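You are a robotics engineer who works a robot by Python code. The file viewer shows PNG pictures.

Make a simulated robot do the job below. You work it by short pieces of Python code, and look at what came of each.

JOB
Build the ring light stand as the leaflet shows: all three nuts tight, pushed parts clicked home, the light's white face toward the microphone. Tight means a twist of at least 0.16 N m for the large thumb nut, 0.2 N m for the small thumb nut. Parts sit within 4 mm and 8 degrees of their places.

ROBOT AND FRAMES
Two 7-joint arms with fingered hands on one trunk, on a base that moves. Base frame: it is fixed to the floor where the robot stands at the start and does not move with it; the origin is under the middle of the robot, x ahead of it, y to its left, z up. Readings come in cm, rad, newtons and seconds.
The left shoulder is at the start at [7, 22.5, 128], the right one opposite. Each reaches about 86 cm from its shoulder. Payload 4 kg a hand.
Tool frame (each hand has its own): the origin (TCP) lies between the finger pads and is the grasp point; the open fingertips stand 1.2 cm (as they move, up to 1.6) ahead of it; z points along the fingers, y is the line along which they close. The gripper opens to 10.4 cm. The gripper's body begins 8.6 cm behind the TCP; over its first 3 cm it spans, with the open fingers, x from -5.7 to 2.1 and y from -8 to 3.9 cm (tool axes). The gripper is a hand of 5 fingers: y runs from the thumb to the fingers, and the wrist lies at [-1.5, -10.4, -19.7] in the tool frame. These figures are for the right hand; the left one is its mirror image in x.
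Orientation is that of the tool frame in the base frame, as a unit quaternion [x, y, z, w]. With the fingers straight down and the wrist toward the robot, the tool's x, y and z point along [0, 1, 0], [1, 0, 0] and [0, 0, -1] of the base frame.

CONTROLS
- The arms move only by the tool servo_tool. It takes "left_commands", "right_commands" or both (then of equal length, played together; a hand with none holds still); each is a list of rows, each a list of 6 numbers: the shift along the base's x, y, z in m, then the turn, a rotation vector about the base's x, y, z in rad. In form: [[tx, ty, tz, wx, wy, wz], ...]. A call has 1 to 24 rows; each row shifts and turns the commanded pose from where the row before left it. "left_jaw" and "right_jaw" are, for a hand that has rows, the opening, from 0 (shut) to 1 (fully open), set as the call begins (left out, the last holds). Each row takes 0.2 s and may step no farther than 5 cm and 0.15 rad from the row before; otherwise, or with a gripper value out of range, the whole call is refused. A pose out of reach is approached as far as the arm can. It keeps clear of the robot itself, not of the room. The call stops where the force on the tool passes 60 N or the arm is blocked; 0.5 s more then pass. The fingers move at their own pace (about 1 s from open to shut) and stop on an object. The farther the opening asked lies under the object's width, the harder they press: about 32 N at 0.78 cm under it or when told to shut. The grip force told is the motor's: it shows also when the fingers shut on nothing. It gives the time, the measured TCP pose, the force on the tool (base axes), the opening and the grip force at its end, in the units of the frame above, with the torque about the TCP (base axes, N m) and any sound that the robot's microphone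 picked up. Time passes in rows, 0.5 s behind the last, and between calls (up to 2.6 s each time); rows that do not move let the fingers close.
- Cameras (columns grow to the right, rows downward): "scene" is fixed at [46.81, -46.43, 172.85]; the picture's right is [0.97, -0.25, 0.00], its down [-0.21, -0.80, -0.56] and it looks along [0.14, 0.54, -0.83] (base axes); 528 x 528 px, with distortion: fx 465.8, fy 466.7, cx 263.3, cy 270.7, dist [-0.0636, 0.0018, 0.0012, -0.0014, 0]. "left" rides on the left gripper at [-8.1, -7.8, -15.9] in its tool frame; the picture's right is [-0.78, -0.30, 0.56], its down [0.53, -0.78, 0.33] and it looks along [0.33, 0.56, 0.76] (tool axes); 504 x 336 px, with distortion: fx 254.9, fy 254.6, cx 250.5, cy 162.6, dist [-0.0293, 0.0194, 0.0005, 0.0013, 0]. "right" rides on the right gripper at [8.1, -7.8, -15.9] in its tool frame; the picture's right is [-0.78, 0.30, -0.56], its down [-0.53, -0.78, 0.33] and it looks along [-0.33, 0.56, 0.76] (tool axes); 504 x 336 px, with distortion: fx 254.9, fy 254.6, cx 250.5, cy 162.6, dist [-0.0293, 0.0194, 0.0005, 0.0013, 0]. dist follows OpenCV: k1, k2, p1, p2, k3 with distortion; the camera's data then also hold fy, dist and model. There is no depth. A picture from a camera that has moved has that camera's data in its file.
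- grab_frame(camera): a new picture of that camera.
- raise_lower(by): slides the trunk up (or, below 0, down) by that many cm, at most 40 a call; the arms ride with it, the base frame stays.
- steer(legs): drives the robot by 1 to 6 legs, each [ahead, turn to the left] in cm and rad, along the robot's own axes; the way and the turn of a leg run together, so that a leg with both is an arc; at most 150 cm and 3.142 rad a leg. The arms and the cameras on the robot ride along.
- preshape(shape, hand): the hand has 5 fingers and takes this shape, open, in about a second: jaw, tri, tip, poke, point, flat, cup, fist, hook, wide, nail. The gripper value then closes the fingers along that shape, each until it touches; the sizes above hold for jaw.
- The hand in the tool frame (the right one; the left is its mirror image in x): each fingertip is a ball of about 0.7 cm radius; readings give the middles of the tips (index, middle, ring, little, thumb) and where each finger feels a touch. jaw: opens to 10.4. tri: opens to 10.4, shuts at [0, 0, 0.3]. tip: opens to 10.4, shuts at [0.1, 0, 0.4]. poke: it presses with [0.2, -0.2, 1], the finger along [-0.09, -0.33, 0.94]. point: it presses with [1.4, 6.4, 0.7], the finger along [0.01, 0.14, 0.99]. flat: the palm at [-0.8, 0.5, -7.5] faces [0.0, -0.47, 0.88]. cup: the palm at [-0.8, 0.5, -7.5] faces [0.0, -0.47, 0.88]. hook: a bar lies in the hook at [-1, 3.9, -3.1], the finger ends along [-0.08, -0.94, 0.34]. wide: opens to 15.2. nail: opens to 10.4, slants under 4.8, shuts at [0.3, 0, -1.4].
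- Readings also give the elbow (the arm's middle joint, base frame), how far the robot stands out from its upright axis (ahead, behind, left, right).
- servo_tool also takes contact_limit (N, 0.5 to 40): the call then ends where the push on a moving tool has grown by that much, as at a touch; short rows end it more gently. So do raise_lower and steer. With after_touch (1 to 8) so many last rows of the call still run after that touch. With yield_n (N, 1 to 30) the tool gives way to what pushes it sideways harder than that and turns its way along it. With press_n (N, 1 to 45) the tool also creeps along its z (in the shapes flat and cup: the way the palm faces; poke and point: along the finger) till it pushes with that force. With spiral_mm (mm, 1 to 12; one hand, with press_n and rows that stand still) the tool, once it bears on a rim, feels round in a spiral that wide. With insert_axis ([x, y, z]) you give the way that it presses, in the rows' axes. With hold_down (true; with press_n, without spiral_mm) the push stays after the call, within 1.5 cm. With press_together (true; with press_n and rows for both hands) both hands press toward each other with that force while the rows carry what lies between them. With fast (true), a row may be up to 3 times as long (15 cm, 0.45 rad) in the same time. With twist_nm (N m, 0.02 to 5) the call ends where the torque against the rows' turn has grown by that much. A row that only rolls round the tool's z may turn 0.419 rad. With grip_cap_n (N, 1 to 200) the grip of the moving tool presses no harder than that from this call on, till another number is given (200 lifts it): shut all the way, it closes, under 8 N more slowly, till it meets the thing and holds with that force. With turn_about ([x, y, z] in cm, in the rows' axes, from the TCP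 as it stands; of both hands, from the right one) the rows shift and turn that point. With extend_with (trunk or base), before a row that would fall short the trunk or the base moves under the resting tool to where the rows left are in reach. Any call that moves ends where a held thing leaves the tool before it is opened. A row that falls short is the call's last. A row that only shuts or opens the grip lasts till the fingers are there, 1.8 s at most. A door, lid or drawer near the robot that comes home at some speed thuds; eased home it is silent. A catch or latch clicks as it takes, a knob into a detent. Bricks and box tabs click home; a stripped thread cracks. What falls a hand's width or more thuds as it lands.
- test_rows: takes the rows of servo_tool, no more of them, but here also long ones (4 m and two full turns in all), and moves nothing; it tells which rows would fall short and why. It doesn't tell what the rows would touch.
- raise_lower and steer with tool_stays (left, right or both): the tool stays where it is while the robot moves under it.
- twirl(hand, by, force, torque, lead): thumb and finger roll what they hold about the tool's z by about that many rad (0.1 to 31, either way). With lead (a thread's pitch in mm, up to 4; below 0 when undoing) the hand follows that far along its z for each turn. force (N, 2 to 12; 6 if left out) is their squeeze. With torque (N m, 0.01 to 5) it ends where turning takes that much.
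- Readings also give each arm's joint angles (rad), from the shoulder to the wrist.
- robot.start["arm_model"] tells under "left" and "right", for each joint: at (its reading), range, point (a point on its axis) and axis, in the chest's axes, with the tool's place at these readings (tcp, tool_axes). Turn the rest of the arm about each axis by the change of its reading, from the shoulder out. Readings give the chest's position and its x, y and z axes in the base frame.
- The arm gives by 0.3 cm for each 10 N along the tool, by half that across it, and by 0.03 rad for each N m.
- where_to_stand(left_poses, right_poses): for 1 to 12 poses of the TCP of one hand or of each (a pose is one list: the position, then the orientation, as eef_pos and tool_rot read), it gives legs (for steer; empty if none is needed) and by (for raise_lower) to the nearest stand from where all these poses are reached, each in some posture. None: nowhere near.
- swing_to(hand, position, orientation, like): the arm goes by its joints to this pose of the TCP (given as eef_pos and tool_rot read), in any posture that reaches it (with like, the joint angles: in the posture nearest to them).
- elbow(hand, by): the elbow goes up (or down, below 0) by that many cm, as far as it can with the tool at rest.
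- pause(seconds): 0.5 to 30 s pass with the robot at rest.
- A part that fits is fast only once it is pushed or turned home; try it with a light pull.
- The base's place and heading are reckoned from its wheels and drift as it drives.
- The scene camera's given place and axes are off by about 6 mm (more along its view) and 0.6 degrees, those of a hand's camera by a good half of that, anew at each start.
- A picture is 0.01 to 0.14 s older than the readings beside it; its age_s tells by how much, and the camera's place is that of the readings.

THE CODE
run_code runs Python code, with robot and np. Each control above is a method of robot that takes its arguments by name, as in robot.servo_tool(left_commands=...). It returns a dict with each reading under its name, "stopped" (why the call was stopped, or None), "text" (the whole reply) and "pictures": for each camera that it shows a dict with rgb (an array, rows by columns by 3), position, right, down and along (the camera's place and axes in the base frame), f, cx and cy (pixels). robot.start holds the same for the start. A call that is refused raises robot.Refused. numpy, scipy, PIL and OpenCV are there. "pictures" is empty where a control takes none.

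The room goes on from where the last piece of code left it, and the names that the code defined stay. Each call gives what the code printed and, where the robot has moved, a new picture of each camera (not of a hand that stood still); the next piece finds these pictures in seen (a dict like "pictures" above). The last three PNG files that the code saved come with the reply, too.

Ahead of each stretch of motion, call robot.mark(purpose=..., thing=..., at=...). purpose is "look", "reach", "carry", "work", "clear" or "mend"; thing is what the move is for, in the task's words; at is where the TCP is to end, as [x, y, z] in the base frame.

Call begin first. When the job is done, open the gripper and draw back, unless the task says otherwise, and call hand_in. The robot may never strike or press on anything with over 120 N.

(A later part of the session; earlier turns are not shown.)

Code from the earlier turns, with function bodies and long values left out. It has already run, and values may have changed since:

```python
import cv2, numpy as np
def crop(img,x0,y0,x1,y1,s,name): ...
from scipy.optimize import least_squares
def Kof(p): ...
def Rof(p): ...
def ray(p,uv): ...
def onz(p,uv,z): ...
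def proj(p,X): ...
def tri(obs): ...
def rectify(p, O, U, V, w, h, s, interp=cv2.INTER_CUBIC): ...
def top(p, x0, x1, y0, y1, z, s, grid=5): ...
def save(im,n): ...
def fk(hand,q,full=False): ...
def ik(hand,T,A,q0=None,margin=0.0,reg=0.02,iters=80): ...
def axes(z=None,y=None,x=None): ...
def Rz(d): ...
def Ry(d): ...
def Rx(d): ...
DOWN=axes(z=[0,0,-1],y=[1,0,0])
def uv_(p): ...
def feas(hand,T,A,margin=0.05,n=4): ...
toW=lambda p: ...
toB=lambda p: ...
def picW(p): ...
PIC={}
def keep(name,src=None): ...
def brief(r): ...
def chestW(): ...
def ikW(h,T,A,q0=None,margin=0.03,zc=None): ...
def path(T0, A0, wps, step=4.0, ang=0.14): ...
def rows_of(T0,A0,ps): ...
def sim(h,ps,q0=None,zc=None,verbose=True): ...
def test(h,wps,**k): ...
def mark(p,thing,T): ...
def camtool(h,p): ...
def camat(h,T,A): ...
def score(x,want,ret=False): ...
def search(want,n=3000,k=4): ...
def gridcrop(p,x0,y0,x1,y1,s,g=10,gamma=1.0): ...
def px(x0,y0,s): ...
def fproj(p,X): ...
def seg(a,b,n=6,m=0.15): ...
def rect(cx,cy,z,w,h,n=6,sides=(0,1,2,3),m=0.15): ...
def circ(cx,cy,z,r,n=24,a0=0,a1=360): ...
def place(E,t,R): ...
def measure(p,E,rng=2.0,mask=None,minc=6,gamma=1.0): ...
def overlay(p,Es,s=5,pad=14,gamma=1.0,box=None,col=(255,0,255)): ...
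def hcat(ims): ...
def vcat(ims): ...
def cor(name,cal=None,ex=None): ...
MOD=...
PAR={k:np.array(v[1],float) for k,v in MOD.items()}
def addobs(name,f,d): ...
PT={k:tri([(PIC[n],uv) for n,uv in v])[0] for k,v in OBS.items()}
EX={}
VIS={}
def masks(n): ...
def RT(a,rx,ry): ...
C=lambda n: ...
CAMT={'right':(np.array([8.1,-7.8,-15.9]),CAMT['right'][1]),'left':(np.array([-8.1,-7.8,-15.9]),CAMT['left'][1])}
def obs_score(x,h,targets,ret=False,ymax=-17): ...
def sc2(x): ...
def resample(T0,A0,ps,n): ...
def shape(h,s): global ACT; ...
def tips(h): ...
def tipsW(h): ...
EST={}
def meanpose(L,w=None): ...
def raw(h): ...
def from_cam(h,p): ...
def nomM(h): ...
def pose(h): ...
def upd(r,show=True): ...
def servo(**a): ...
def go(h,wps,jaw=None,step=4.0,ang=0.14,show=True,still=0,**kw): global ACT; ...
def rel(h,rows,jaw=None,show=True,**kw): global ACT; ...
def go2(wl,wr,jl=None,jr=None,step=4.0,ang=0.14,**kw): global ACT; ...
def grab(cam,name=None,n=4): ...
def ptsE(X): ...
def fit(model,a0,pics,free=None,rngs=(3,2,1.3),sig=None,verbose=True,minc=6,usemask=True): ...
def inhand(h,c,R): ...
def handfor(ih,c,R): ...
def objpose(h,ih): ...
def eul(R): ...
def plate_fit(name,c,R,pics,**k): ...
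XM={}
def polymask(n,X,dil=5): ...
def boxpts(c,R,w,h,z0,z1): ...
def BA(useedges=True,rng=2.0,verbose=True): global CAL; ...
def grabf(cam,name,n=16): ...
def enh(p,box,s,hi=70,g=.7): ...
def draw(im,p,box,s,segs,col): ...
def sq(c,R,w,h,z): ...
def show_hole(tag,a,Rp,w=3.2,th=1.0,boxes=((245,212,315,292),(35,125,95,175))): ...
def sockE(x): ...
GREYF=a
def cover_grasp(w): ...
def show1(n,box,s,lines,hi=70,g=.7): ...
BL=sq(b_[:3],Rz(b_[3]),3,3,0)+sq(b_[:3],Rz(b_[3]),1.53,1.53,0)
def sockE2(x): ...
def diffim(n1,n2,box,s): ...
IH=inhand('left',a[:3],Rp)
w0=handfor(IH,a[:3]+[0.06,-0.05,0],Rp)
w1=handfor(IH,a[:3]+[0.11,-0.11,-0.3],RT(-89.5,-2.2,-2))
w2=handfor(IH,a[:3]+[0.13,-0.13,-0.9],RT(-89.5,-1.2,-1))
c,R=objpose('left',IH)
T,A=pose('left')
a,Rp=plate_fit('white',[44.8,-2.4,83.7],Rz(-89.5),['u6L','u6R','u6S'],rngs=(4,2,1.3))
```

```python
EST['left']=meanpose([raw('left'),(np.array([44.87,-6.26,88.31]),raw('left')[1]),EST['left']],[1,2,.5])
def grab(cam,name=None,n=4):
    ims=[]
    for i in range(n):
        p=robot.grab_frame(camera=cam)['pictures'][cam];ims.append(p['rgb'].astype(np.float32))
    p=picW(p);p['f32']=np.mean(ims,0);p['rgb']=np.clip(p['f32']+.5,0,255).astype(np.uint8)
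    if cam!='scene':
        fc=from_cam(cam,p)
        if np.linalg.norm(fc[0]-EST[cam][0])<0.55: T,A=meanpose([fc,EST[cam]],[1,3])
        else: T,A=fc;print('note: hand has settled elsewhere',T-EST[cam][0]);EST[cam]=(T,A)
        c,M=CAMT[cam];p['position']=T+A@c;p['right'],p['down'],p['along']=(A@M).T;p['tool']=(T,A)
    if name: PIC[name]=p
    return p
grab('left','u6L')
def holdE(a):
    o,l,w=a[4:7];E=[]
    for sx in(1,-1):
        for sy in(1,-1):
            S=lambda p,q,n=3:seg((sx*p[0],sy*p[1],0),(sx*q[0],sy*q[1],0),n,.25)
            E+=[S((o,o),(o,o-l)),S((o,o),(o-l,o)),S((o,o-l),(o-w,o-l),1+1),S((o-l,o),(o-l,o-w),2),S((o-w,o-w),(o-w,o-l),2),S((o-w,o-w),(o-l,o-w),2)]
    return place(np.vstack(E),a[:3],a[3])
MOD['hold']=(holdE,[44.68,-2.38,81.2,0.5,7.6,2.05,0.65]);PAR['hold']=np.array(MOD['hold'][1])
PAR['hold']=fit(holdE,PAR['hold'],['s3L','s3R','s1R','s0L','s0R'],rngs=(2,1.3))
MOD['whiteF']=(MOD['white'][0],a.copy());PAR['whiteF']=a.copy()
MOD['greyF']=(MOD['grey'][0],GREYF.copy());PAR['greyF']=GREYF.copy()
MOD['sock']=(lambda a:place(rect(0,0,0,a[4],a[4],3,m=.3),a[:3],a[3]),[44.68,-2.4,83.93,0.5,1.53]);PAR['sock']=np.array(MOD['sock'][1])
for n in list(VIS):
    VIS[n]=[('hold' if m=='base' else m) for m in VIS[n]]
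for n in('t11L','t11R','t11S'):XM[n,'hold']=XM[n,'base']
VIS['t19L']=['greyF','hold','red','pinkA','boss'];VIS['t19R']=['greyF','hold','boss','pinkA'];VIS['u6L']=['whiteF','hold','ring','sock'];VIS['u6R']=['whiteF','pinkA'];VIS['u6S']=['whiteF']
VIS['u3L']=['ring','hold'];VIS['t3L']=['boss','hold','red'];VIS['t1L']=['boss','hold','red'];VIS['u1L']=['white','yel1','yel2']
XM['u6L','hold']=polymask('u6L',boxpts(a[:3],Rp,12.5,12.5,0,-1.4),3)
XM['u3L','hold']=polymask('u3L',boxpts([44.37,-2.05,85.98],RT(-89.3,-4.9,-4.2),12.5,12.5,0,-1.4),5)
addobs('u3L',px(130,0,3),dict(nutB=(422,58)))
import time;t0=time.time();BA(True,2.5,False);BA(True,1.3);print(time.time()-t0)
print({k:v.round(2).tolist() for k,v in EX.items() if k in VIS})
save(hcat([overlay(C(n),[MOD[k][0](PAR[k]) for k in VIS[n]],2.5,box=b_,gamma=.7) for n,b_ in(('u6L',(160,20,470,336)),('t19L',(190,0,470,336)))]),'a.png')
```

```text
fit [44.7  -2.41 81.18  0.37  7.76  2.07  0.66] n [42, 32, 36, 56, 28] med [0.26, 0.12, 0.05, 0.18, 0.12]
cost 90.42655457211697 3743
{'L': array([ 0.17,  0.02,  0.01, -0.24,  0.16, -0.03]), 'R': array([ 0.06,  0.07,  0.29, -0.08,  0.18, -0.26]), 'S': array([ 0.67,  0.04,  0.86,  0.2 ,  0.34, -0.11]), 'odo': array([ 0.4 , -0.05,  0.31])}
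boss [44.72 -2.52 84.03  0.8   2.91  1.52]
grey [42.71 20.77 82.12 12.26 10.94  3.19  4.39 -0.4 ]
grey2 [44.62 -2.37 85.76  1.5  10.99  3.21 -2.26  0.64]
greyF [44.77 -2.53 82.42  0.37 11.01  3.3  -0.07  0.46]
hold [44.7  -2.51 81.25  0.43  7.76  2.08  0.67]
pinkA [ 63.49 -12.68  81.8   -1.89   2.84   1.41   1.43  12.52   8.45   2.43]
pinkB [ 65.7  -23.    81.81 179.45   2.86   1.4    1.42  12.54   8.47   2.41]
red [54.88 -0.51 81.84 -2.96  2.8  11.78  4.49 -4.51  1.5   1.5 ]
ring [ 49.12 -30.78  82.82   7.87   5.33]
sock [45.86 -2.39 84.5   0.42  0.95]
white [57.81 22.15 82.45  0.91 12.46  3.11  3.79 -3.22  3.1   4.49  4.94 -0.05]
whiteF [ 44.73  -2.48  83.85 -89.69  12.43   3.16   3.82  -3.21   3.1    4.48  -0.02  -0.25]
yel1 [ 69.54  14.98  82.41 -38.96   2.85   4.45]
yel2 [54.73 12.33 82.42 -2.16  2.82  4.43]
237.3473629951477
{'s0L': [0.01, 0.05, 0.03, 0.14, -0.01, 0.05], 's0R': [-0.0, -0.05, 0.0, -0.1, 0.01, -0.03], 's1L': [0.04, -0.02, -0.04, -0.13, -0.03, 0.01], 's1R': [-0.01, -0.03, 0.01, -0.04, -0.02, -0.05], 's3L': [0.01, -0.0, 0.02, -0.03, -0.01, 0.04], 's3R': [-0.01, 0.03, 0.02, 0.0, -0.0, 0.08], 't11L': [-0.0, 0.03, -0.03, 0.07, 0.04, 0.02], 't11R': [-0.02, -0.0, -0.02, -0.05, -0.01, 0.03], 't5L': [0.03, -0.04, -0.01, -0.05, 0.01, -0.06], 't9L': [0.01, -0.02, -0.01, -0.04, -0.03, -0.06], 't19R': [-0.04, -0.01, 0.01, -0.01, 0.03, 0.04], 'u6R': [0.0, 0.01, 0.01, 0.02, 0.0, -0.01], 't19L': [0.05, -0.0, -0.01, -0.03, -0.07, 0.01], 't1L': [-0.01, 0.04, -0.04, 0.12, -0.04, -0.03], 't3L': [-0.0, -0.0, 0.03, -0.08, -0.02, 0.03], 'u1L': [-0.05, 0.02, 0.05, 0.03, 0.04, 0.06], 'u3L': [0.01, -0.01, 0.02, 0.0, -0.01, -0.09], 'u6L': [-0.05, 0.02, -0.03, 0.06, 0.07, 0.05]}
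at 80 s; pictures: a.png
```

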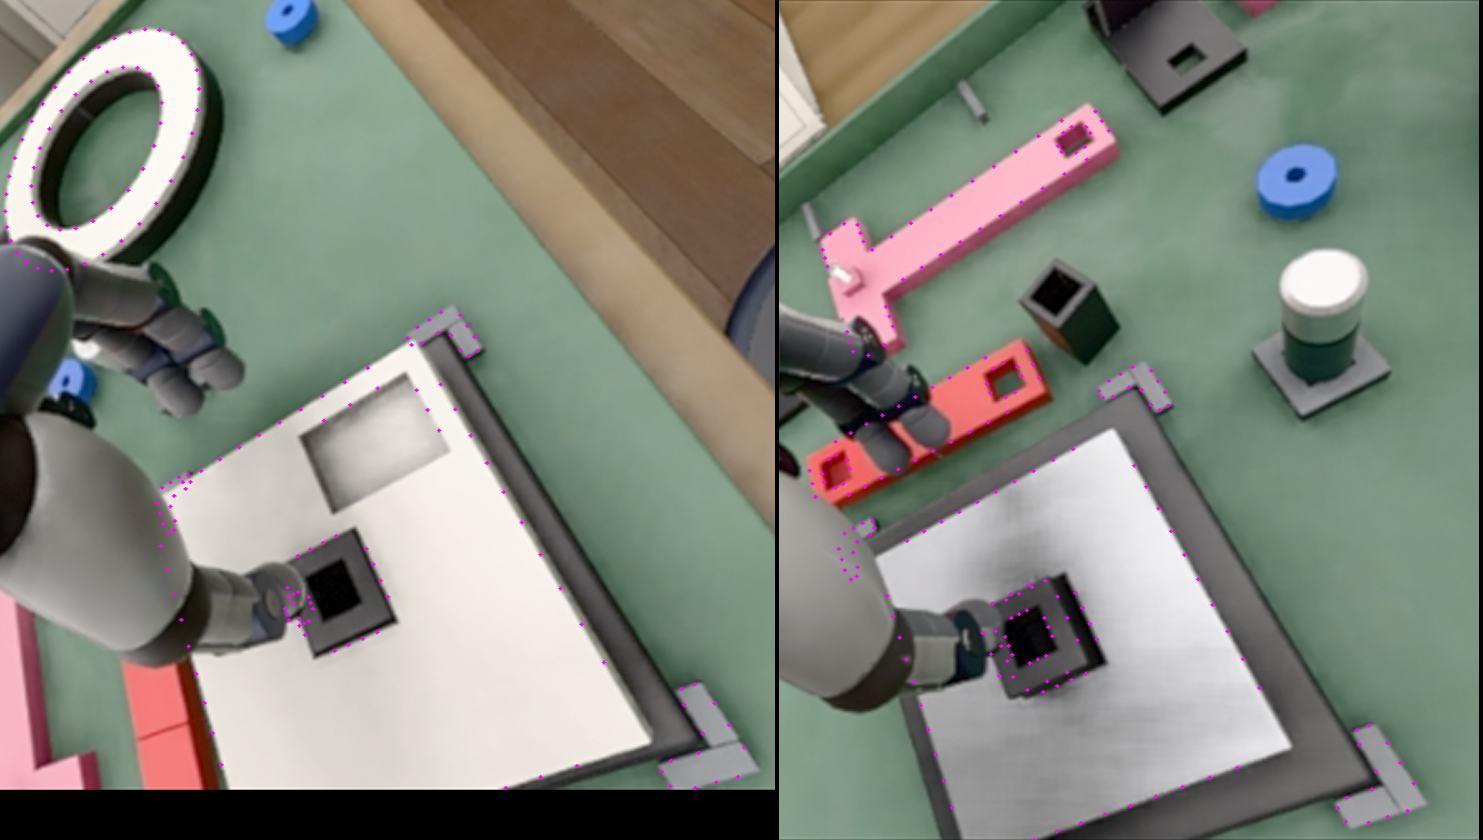

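```python
VIS['u6L'].remove('sock');PC=np.array([44.72,-2.51]);ZM=80.76
def boxE(w,h,z0,z1,top=True,bottom=(),vert=(),n=4):
    E=[rect(0,0,z1,w,h,n,m=.2)] if top else []
    if bottom:E.append(rect(0,0,z0,w,h,n,sides=bottom,m=.2))
    for sx,sy in vert:E.append(seg((sx*w/2,sy*h/2,z0),(sx*w/2,sy*h/2,z1),n,.2))
    return np.vstack(E)
def boxL(c,R,w,h,z0,z1):
    A_=sq(c,R,w,h,z0);B_=sq(c,R,w,h,z1);return A_+B_+[(A_[i][0],B_[i][0]) for i in range(4)]
def silE(p,c,R,w,h,z0,z1,n=5,inner=True):
    # visible edges of a box; silhouette first
    cam=R.T@(p['position']-c);lo=np.array([-w/2,-h/2,z0]);hi=np.array([w/2,h/2,z1]);out=[]
    vis=lambda ax,s:(cam[ax]>hi[ax]) if s else (cam[ax]<lo[ax])
    for ax in range(3):
        o=[i for i in range(3) if i!=ax]
        for s in(0,1):
            for t in(0,1):
                k=int(vis(o[0],s))+int(vis(o[1],t))
                if k==1 or(k==2 and inner): out.append((ax,s,t))
    return out
def edgesE(keys,c,R,w,h,z0,z1,n=5,m=.18):
    B=np.array([[-w/2,-h/2,z0],[w/2,h/2,z1]]);E=[]
    for ax,s,t in keys:
        o=[i for i in range(3) if i!=ax];a=np.zeros(3);a[o[0]]=B[s,o[0]];a[o[1]]=B[t,o[1]];b=a.copy();a[ax]=B[0,ax];b[ax]=B[1,ax];E.append(seg(a,b,n,m))
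    return place(np.vstack(E),c,R)
def fit2(models,a0,pics,free,rngs=(3,2,1.3),sig=None,minc=6,verbose=True,extra=None,gain=1):
    # models(a,cam,aref)->E, with the edge choice fixed by aref
    a=np.array(a0,float);a0=a.copy();free=list(free);sig=np.ones(len(free))*3 if sig is None else np.array(sig,float)
    cams=[]
    for n in pics:
        p=C(n)
        if gain!=1:p['rgb']=255*(PIC[n].get('f32',PIC[n]['rgb'])/255.)**gain
        cams.append((p,(extra or{}).get(n,masks(n))))
    for rg in rngs:
        ar=a.copy();M=[measure(p,models(a,p,ar),rg,m,minc) for p,m in cams]
        def res(b):
            return [((fproj(p,models(b,p,ar)[ok,:3])-q[ok])*nn[ok]).sum(1) for (p,_),(q,nn,ok) in zip(cams,M)]
        def f(x):
            b=a.copy();b[free]=x;e=np.concatenate(res(b));return np.r_[(x-a0[free])/sig,np.sign(e)*np.sqrt(np.log1p((e/(0.35*rg))**2))]
        a[free]=least_squares(f,a[free],max_nfev=25).x
    if verbose:print('fit',a,'n',[int(m[2].sum()) for m in M],'med',[round(float(np.median(abs(e))),2) if len(e) else None for e in res(a)])
    return a
def boxM(inner=False):
    # a: x,y,z(bottom centre),yaw,rx,ry,w,h,height
    def m(a,p,ar):
        k=silE(p,ar[:3],RT(ar[3],ar[4],ar[5]),ar[6],ar[7],0,ar[8],inner=inner)
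        return edgesE(k,a[:3],RT(a[3],a[4],a[5]),a[6],a[7],0,a[8])
    return m
def ov2(M,a,names,size=420,gamma=.8,pad=12,more=[]): return hcat([overlay(C(n),[M(a,C(n),a)]+more,size,pad=pad,gamma=gamma) for n in names])
rem=fit2(boxM(),[36.55,10.15,ZM,25,0,0,2.9,4.3,1.5],['t5L','t3L','s3L','t1L','s0S'],free=[0,1,3,6,7,8],rngs=(4,2,1.3))
save(ov2(boxM(),rem,['t5L','t3L','t1L'],450),'a.png')
pk=lambda a:place(rect(0,0,0,a[4],a[5],5,m=.2),a[:3],a[3])
POCK=fit(pk,[41.5,-6.3,83.85,0.3,4.48,3.1],['u6L','u6S'],free=[0,1,4,5])
pole=fit2(boxM(True),[60.4,35.9,ZM,0,0,0,18.3,1.35,1.35],['s1L','s0S','s3R'],free=[0,1,3,6,7,8],rngs=(3,2,1.3))
save(ov2(boxM(True),pole,['s1L','s0S','s3R'],480),'b.png')
```

```text
fit [36.46 10.12 80.76 25.61  0.    0.    2.82  4.12  1.54] n [25, 30, 30, 28, 28] med [0.2, 0.24, 0.2, 0.18, 0.09]
fit [41.54 -6.3  83.85  0.3   4.51  3.11] n [20, 20] med [0.04, 0.04]
fit [60.1  36.14 80.76 -0.02  0.    0.   18.18  1.07  0.89] n [41, 40, 42] med [0.32, 0.4, 0.43]
at 80 s; pictures: a.png, b.png
```

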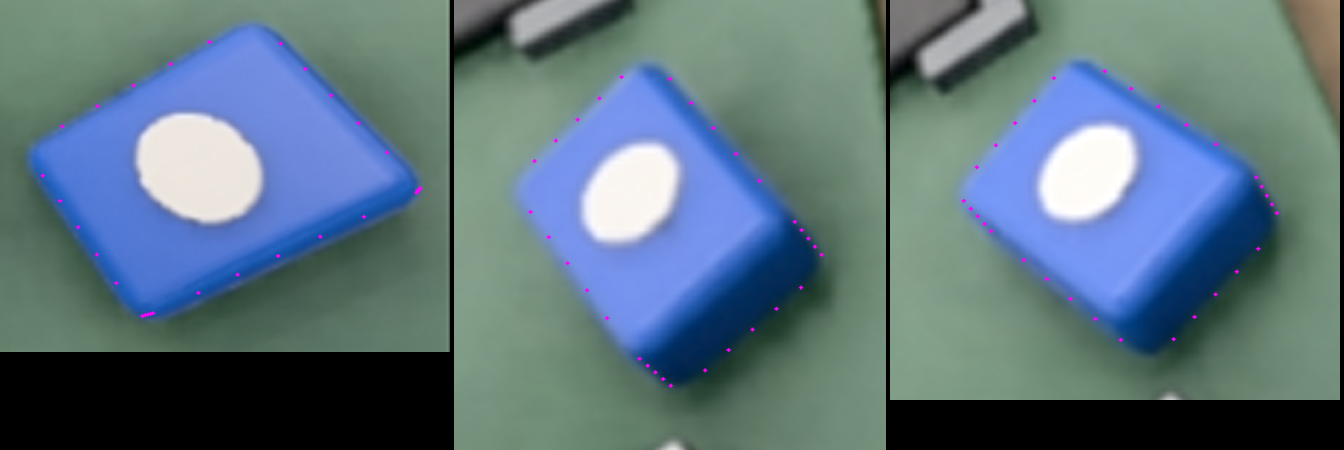

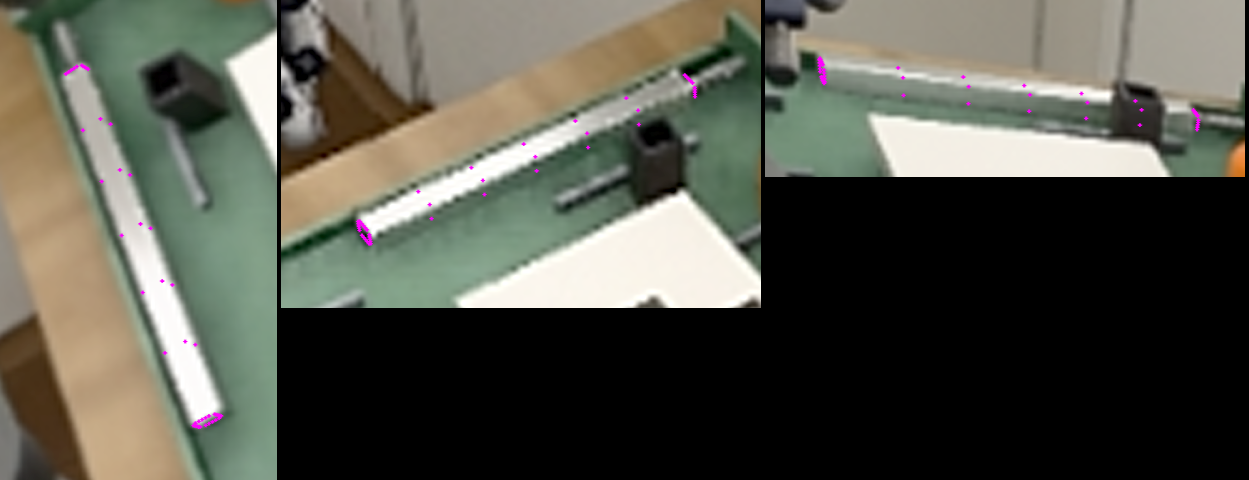

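```python
Ag=Rz(rem[3]-90)@DOWN;Tg=np.array([rem[0],rem[1],82.33])
mark('reach','blue remote',Tg)
r=go('left',[([40,3,88],None,3.5),(Tg+[0,0,3.0],Ag,3)],jaw=5.4/10.4)
grab('left','v1L')
rem1=fit2(boxM(),rem,['v1L'],free=[0,1,3])
save(ov2(boxM(),rem1,['v1L'],600,pad=30,more=[ptsE(tipsW('left'))]),'a.png')
```

```text
t 82.4 stopped: None | chest z 128.03
  left [36.53 10.08 85.3 ] y [ 0.43 -0.9   0.  ] z [ 0.  0. -1.] F [ 0.72 -0.37  0.4 ] M [-0.02 -0.    0.  ] w 5.42 g 0.1 
    q [ 0.24  0.78 -0.83  2.12  0.81 -0.99 -0.21]
  > left joints allow a turn about the tool's z of: [4.014, -2.094]
fit [36.51 10.24 80.76 25.95  0.    0.    2.82  4.12  1.54] n [28] med [0.12]
at 82 s; pictures: scene, left, a.png
```

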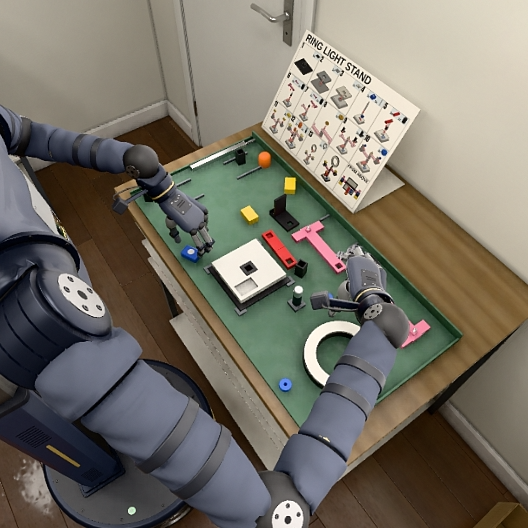

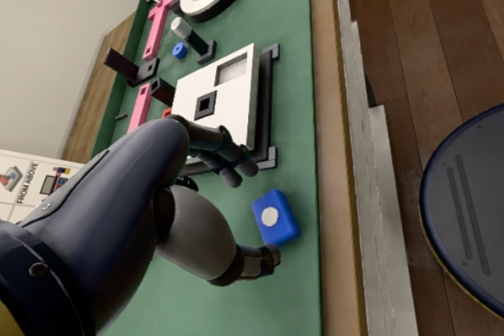

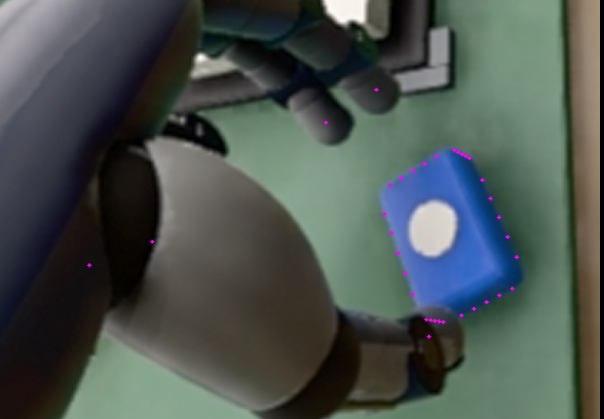

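```python
Tg=np.array([36.5,10.2,82.3])
mark('reach','blue remote',Tg)
r=go('left',[(Tg+[0,0,0.8],Ag,1.2),(Tg,Ag,0.4)],contact_limit=3,show=False);print(r['stopped'])
r=rel('left',[[0,0,0]],jaw=0,grip_cap_n=15)
grab('left','v2L')
rem2=fit2(boxM(),rem1,['v2L'],free=[0,1,3])
IH=inhand('left',rem2[:3],Rz(rem2[3]))
w1=handfor(IH,[36.6,9.5,84.3],Rz(30));w2=handfor(IH,[40,-1,85.5],Rz(75));w3=handfor(IH,[POCK[0],POCK[1],84.6],Rz(90.4))
mark('carry','blue remote',w3[0])
r=go('left',[w1+(1.5,),w2+(3,),w3+(2,)])
grab('left','v3L');grab('right','v3R');EX['v3R']=EX['u6R']
c,R=objpose('left',IH);a=rem2.copy();a[:3]=c;a[3:6]=eul(R)
rem3=fit2(boxM(),a,['v3L','v3R'],free=[0,1,2,3,4,5])
save(ov2(boxM(),rem3,['v3L','v3R'],600,pad=30,more=[pk(POCK)]),'a.png')
```

```text
None
t 85.2 stopped: None | chest z 128.02
  left [36.46 10.19 82.33] y [ 0.43 -0.9   0.  ] z [ 0.  0. -1.] F [-0.13 -0.06 -0.3 ] M [ 0.02 -0.02  0.  ] w 3.96 g 15.0 
    q [ 0.21  0.77 -0.85  2.04  0.8  -0.93 -0.26]
  > left_mean force: [-0.07, 0.28, -0.13]
  > left_touch: [[-1.0, 2.06, 0.45], [0.89, 2.06, 0.29], -, -, [0.02, -2.29, 0.39]]
  > right_mean force: [-0.02, 0.09, 0.2]
  > left joints allow a turn about the tool's z of: [4.014, -1.92]
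fit [36.56 10.25 80.76 25.04  0.    0.    2.82  4.12  1.54] n [19] med [0.15]
t 88.2 stopped: None | chest z 128.0
  left [41.55 -6.46 86.22] y [1.   0.01 0.  ] z [ 0.  0. -1.] F [ 0.19 -0.07 -0.5 ] M [-0.07  0.01  0.01] w 3.87 g 14.3 
    q [ 0.21 -0.03 -0.96  1.82 -0.38 -1.59  0.92]
  > left_touch: [[-0.89, 2.09, 0.32], [0.89, 2.14, 0.44], -, -, [0.01, -2.27, 0.32]]
  > left joints allow a turn about the tool's z of: [4.363, -0.175]
fit [41.48 -6.45 84.72 89.81 -3.86 -1.9   2.82  4.12  1.54] n [18, 20] med [0.24, 0.21]
at 88 s; pictures: scene, left, a.png
```

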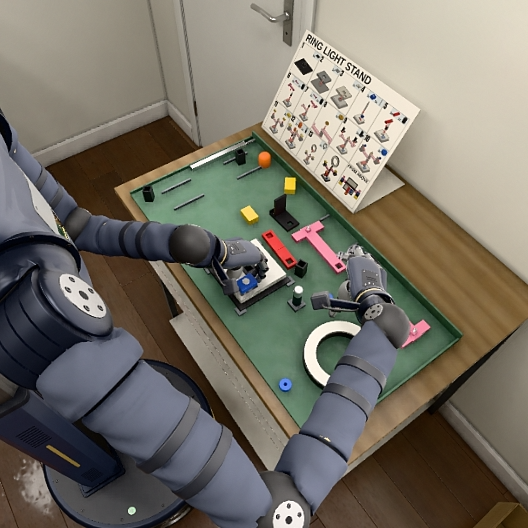

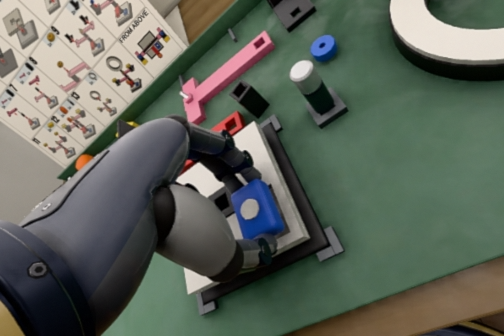

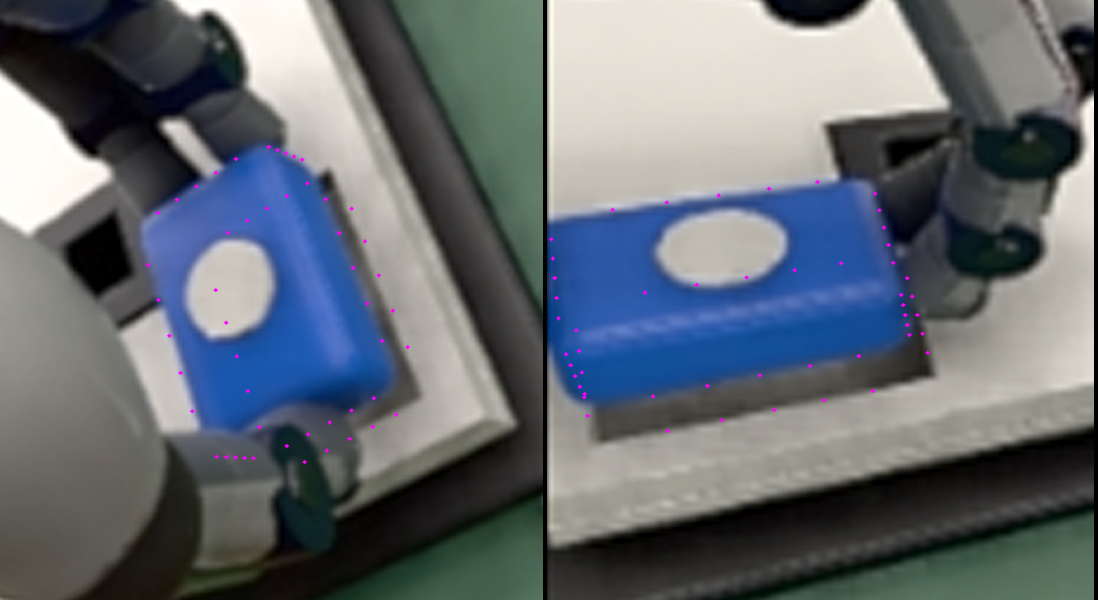

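```python
def reg(n,Es,rngs=(3,1.5),mask=None,verbose=True,minc=6):
    E=np.vstack(Es);ex=EX.get(n,np.zeros(6)).copy();sg=np.array([.09,.09,.09,.14,.14,.14])
    for rg in rngs:
        q,nn,ok=measure(cor(n,ex=ex),E,rg,masks(n) if mask is None else mask,minc)
        def f(x):
            e=((fproj(cor(n,ex=x),E[ok,:3])-q[ok])*nn[ok]).sum(1);return np.r_[x/sg,np.sign(e)*np.sqrt(np.log1p((e/(0.35*rg))**2))]
        ex=least_squares(f,ex).x
    EX[n]=ex
    if verbose:print('reg',n,ex,int(ok.sum()),round(float(np.median(abs(((fproj(cor(n,ex=ex),E[ok,:3])-q[ok])*nn[ok]).sum(1)))),2))
ME=lambda k:MOD[k][0](PAR[k])
def addmask(n,*polys):
    m=masks(n).copy() if masks(n) is not None else np.zeros(PIC[n]['rgb'].shape[:2],np.uint8)
    for X in polys:m|=polymask(n,X)
    return m
coverE=place(rect(0,0,0,12.43,12.43,14,m=.08),PAR['whiteF'][:3],PAR['whiteF'][3])
cb=boxpts(PAR['whiteF'][:3],Rz(.3),12.5,12.5,0,-1.4);rb=boxpts(rem3[:3],Rz(90),3.2,6.5,0,1.7)
for n in('v3L','v3R'):
    m=addmask(n,rb);hm=addmask(n,cb);Eh=ME('hold');uv=fproj(C(n),Eh[:,:3]).astype(int);keep_=np.array([0<=u<504 and 0<=v<336 and not hm[v,u] for u,v in uv])
    reg(n,[coverE,pk(POCK),Eh[keep_],ME('pinkA'),ME('ring')],mask=m)
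rem3=fit2(boxM(),rem3,['v3L','v3R'],free=[0,1,2,3,4,5])
rem3b=fit2(boxM(),np.r_[rem3[:4],0,0,rem3[6:]],['v3L','v3R'],free=[0,1,2,3])
btn=lambda a:place(circ(0,0,0,a[3],20),a[:3],0.)
b0=fit(btn,[36.5,10.15,82.45,0.75],['t5L','t3L','s3L','t1L'],rngs=(3,1.5))
b1=fit(btn,[41.5,-6.35,86.4,b0[3]],['v3L','v3R'],free=[0,1,2],rngs=(3,1.5))
save(ov2(boxM(),rem3,['v3L','v3R'],600,pad=30,more=[pk(POCK),btn(b1)]),'a.png')
```

```text
reg v3L [-0.09 -0.13  0.13 -0.01 -0.06 -0.02] 107 0.17
reg v3R [-0.    0.06  0.01 -0.03 -0.   -0.05] 119 0.1
fit [41.45 -6.55 84.8  89.88 -4.96 -0.78  2.82  4.12  1.54] n [18, 21] med [0.34, 0.15]
fit [41.44 -6.51 84.79 90.64  0.    0.    2.82  4.12  1.54] n [18, 21] med [0.31, 0.29]
fit [36.45 10.13 82.52  0.79] n [20, 20, 20, 20] med [0.47, 0.43, 0.29, 0.19]
fit [41.39 -6.58 86.64  0.79] n [20, 20] med [0.25, 0.18]
at 88 s; pictures: a.png
```

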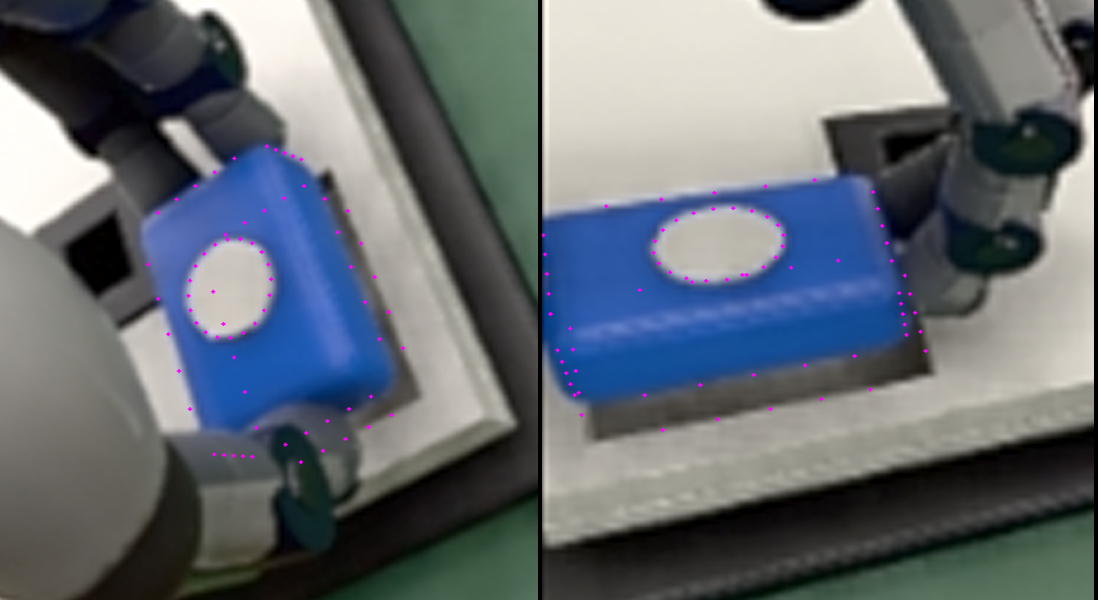

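```python
T0,A0=pose('left')
r=rel('left',[[0.12,0.23,-0.3],[0,0,-0.35]]+[[0,0,-0.15]]*9,contact_limit=3)
print('went down',T0[2]-pose('left')[0][2])
grab('left','v4L');grab('right','v4R');EX['v4R']=EX['v3R']
b1=fit(btn,[41.5,-6.35,86.64-(T0[2]-pose('left')[0][2]),b0[3]],['v4L','v4R'],free=[0,1,2],rngs=(3,1.5))
save(hcat([gridcrop(PIC['v4L'],200,160,320,280,5,gamma=.8),gridcrop(PIC['v4R'],0,140,110,240,6,gamma=.8)]),'a.png')
```

```text
t 90.1 stopped: stopped in row 7 (left hand): the force on the tool changed by as much as was asked; the commanded pose now lies on the row's line, as far along as the tool got | chest z 128.0
  left [41.67 -6.37 85.09] y [1.   0.01 0.01] z [ 0.01  0.   -1.  ] F [ 0.12 -0.26  1.  ] M [-0.01 -0.03  0.04] w 3.88 g 14.9 
    q [ 0.2  -0.02 -0.96  1.8  -0.38 -1.55  0.93]
  > left_touch: [[-0.87, 2.09, 0.45], [0.85, 2.04, 0.41], -, -, [0.02, -2.26, 0.32]]
  > left joints allow a turn about the tool's z of: [4.363, -0.175]
  > stopped in row 7 (left hand): the force on the tool changed by as much as was asked; the commanded pose now lies on the row's line, as far along as the tool got
went down 1.133032069970838
fit [41.59 -6.28 85.37  0.79] n [20, 20] med [0.23, 0.13]
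at 90 s; pictures: scene, left, a.png
```

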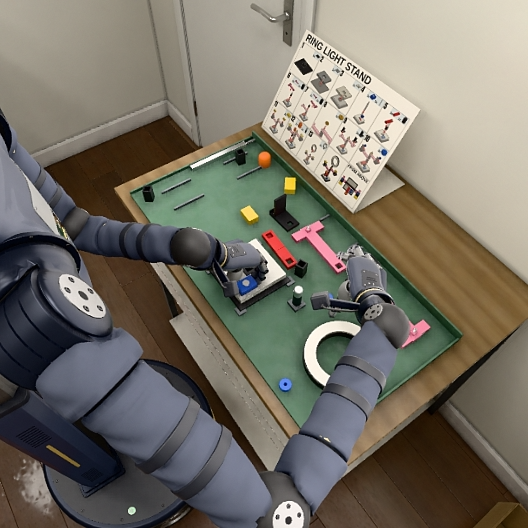

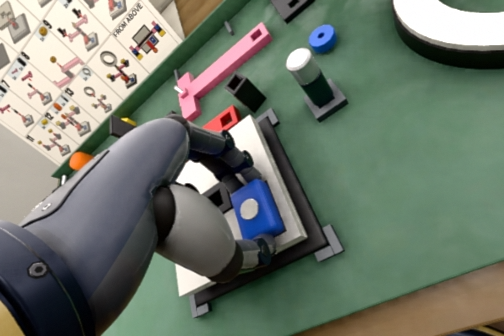

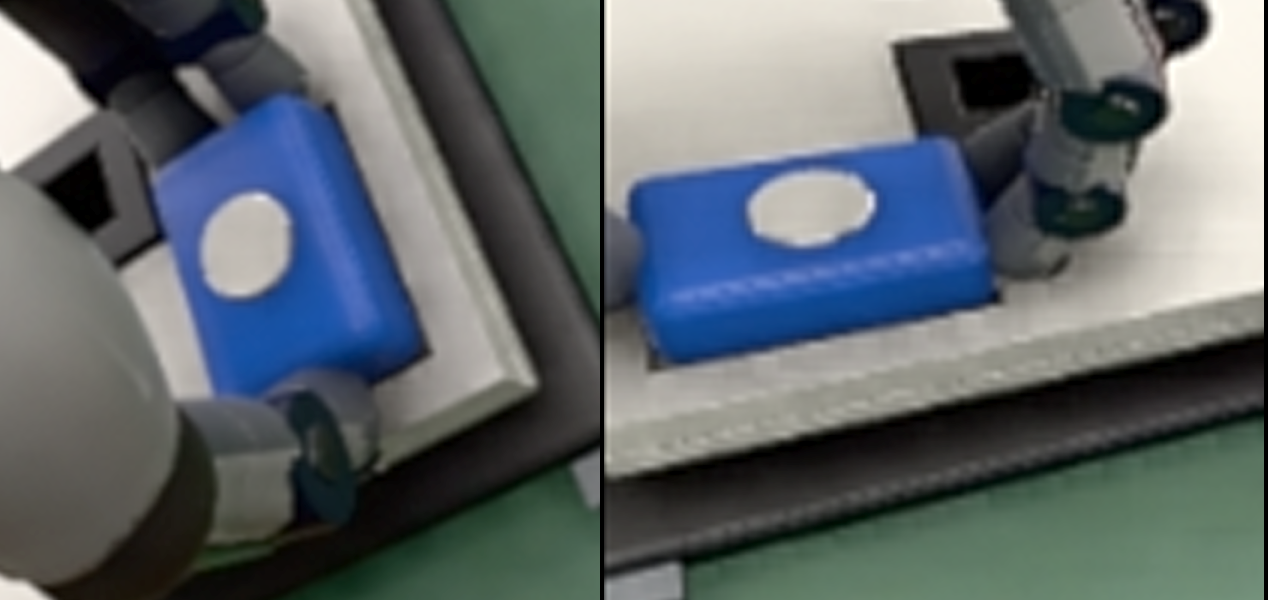

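```python
T0,A0=pose('left')
mark('clear','blue remote',T0+[0,0,2.5])
r=rel('left',[[0,0,0.05],[0,0,0.1],[0,0,0.8],[0,0,1.5]],jaw=5.6/10.4)
grab('left','v5L');grab('right','v5R');EX['v5R']=EX['v3R']
b1=fit(btn,[41.55,-6.3,85.0,b0[3]],['v5L','v5R'],free=[0,1,2],rngs=(3,1.5))
save(hcat([gridcrop(PIC['v5L'],200,160,320,280,5,gamma=.8),gridcrop(PIC['v5R'],0,140,110,240,6,gamma=.8)]),'a.png')
# depth of the pocket, from the empty pocket
f=px(0,80,4)
p=C('u6R');print(onz(p,f(130,379),83.85));o,d=ray(p,f(131,398));y=POCK[1]+POCK[5]/2;print(o+d*(y-o[1])/d[1])
```

```text
t 92.2 stopped: None | chest z 127.99
  left [41.71 -6.32 87.6 ] y [1.   0.01 0.01] z [ 0.01  0.   -1.  ] F [ 0.39 -0.67  0.6 ] M [ 0.01 -0.01  0.02] w 5.65 g 0.0 
    q [ 0.27 -0.   -0.99  1.85 -0.33 -1.65  0.95]
  > left joints allow a turn about the tool's z of: [4.363, -0.175]
fit [41.46 -6.45 85.01  0.79] n [20, 20] med [0.31, 0.49]
[41.39 -4.91 83.85]
[41.32 -4.74 82.93]
at 92 s; pictures: scene, left, a.png
```

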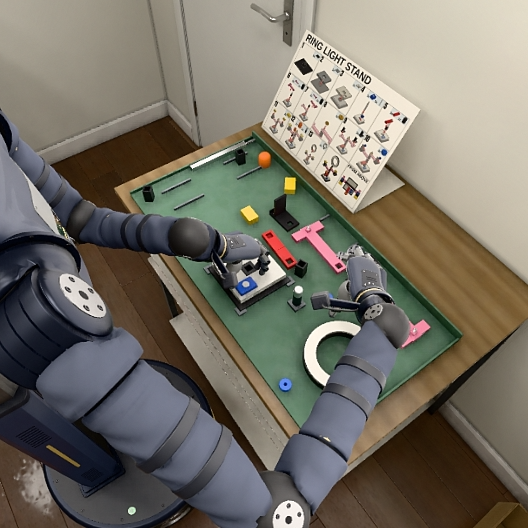

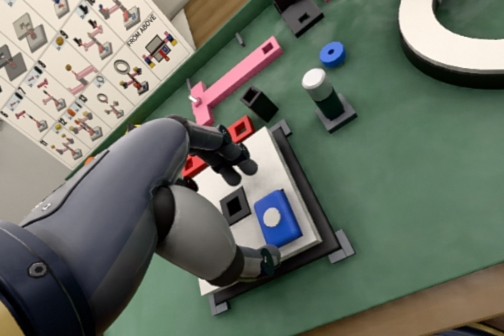

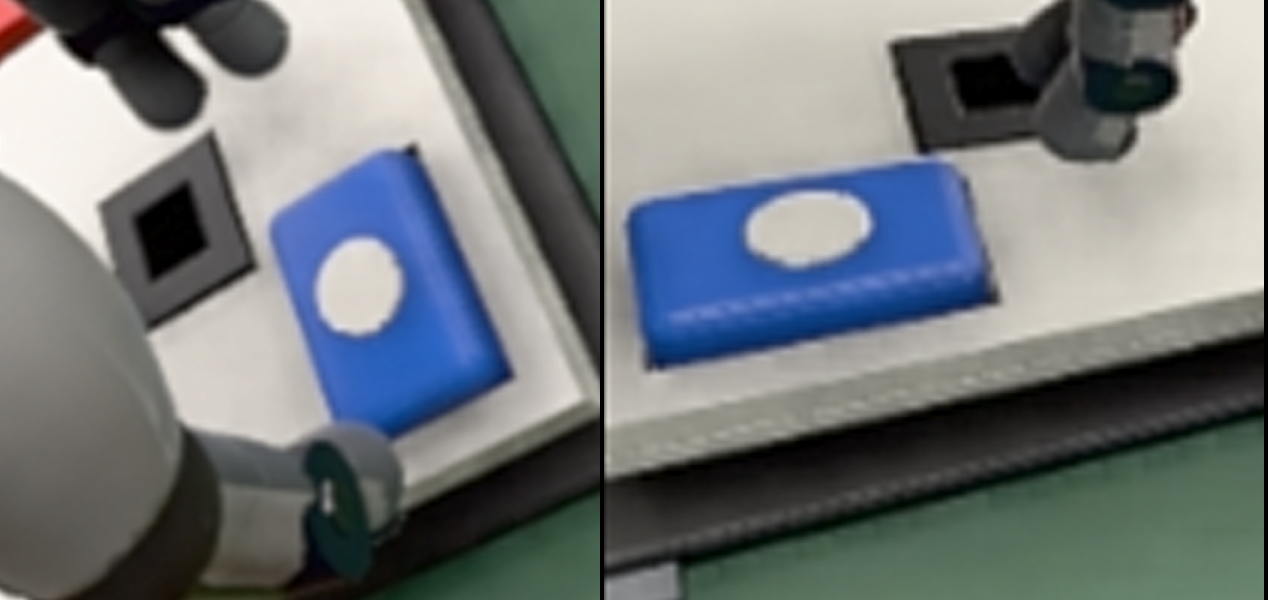

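```python
T0,A0=pose('left')
Tp=np.array([41.62,-6.42,86.35])
mark('work','blue remote',Tp-[0,0,0.4])
r=go('left',[(Tp,None,0.7)],jaw=1.85/10.4,still=2)
print(tipsW('left'))
r=rel('left',[[0,0,0]]*4,press_n=16)
print(tipsW('left'))
```

```text
t 93.5 stopped: None | chest z 128.0
  left [41.57 -6.38 86.41] y [1.   0.01 0.01] z [ 0.01  0.   -1.  ] F [ 0.08 -0.67  0.2 ] M [-0.01  0.01  0.02] w 1.81 g 0.2 
    q [ 0.26  0.   -1.    1.83 -0.34 -1.61  0.96]
  > left_mean force: [0.07, 0.56, 0.07]
  > right_mean force: [-0.21, -0.06, -0.05]
  > left joints allow a turn about the tool's z of: [4.363, -0.175]
[[43.2  -7.25 86.02]
 [43.18 -5.43 86.12]
 [40.82 -3.89 91.97]
 [40.71 -2.89 92.62]
 [39.87 -6.34 86.13]]
t 94.8 stopped: None | chest z 128.01
  left [41.52 -6.35 86.06] y [1.   0.01 0.  ] z [ 0. -0. -1.] F [-2.21  1.23 18.6 ] M [-0.08  0.3  -0.01] w 1.84 g 0.0 
    q [ 0.25  0.   -1.    1.81 -0.34 -1.59  0.97]
  > left_mean force: [-0.9, 0.11, 12.48]
  > left_touch: [[-0.73, 1.83, 1.2], -, -, -, [-0.25, -1.86, 1.2]]
  > right_mean force: [-0.02, 0.05, 0.12]
  > left joints allow a turn about the tool's z of: [4.363, -0.175]
[[43.22 -7.19 85.62]
 [43.16 -5.42 85.72]
 [40.78 -3.8  91.61]
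 [40.68 -2.8  92.24]
 [39.95 -6.28 85.73]]
at 95 s; pictures: scene, left
```

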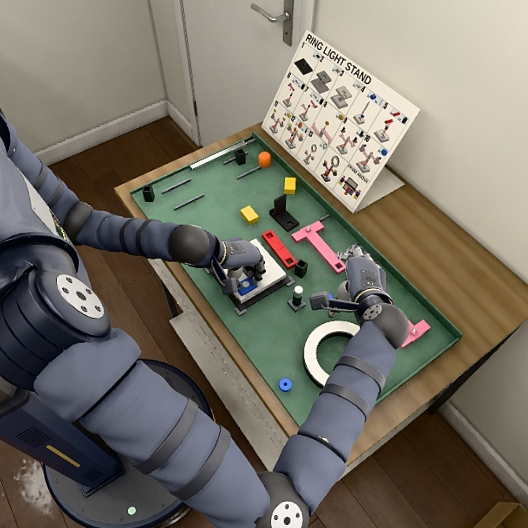

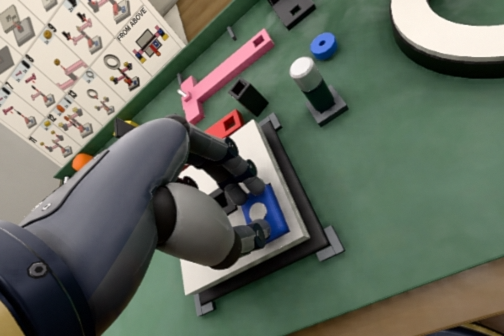

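```python
save(hcat([gridcrop(PIC['u1L'],160,240,240,336,7),gridcrop(PIC['t9L'],150,20,240,150,6),gridcrop(PIC['s1L'],232,150,300,260,6)]),'a.png')
save(hcat([top(C(n),44,74,30,42,z,30,grid=1) for n,z in(('s1L',82.1),('t9L',82.1),('s0S',82.1),('t19S',82.1))]),'b.png')
```

```text
at 95 s; pictures: a.png, b.png
```

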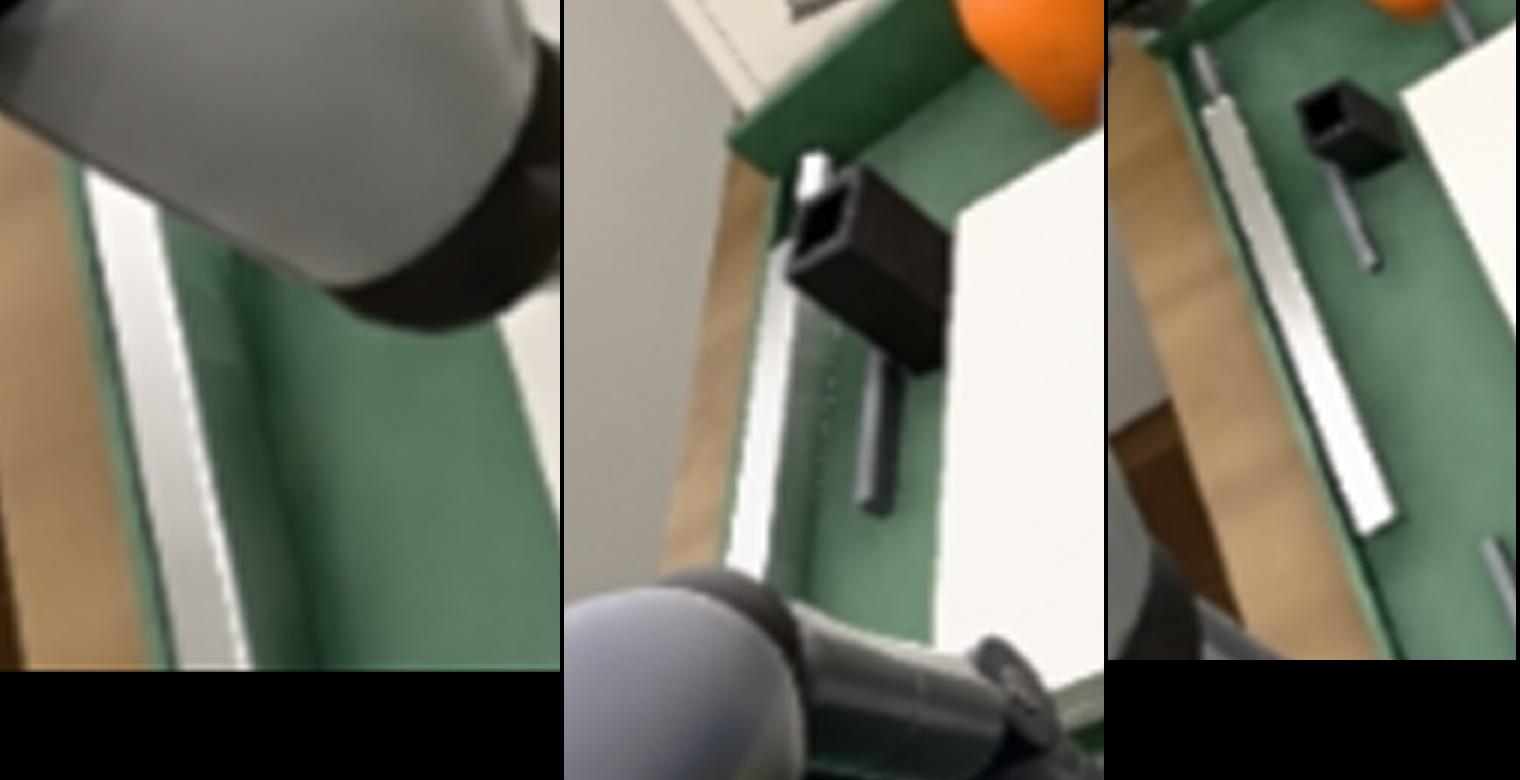

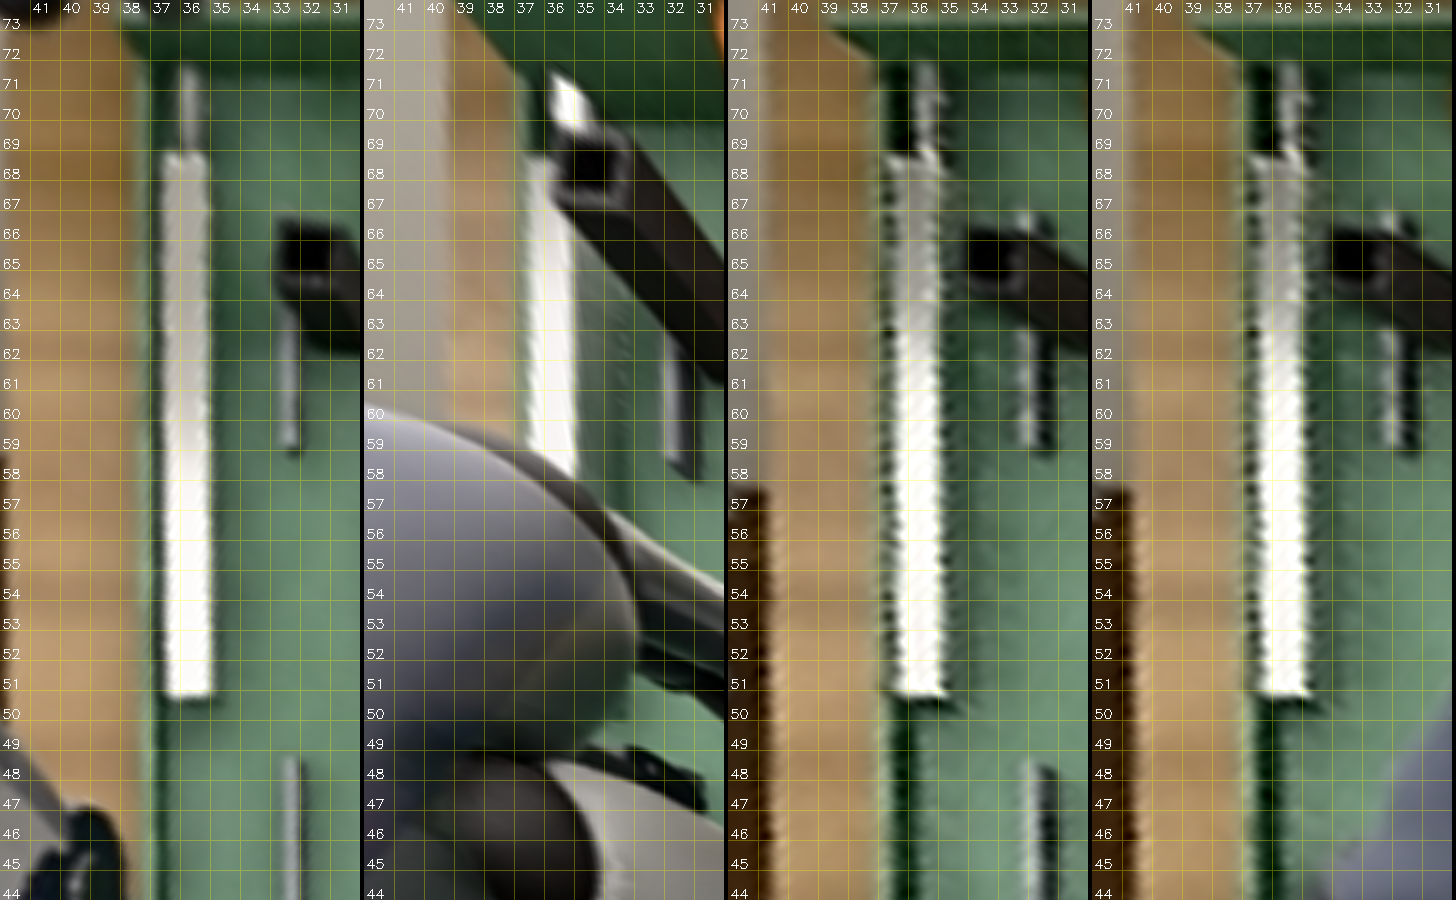

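```python
Ag=Rz(90)@DOWN;Tg=np.array([59.6,34.3,85.3])
T0,A0=pose('left')
wp=[(T0+[0,0.5,2.0],None,1.5),([50,15,90],Rz(45)@DOWN),(Tg+[-1,-2,2],Ag),(Tg,Ag,2)]
sim('left',path(T0,A0,wp))
mark('reach','pole',Tg)
r=go('left',wp,jaw=3.4/10.4)
grab('left','w1L');grab('scene','w1S');print(tipsW('left'))
save(top(C('w1L'),48,74,26,42,82.15,36,grid=1),'a.png')
save(gridcrop(PIC['w1L'],150,100,420,336,4),'b.png')
```

```text
max err 0.00 n 16 q [ 0.61  0.14 -0.18  1.14 -0.43 -1.76  1.56]
t 98.5 stopped: None | chest z 127.98
  left [59.83 34.11 84.49] y [-0.01  1.   -0.01] z [-0.   -0.01 -1.  ] F [ 1.51 -0.23 -0.5 ] M [-0.03  0.04  0.03] w 3.46 g 0.0 
    q [ 0.61  0.13 -0.17  1.11 -0.45 -1.74  1.57]
  > left joints allow a turn about the tool's z of: [3.142, -0.698]
[[60.78 36.47 84.08]
 [58.91 36.48 84.08]
 [57.33 33.44 90.07]
 [56.33 33.34 90.71]
 [59.8  31.56 84.15]]
at 98 s; pictures: scene, left, a.png, b.png
```

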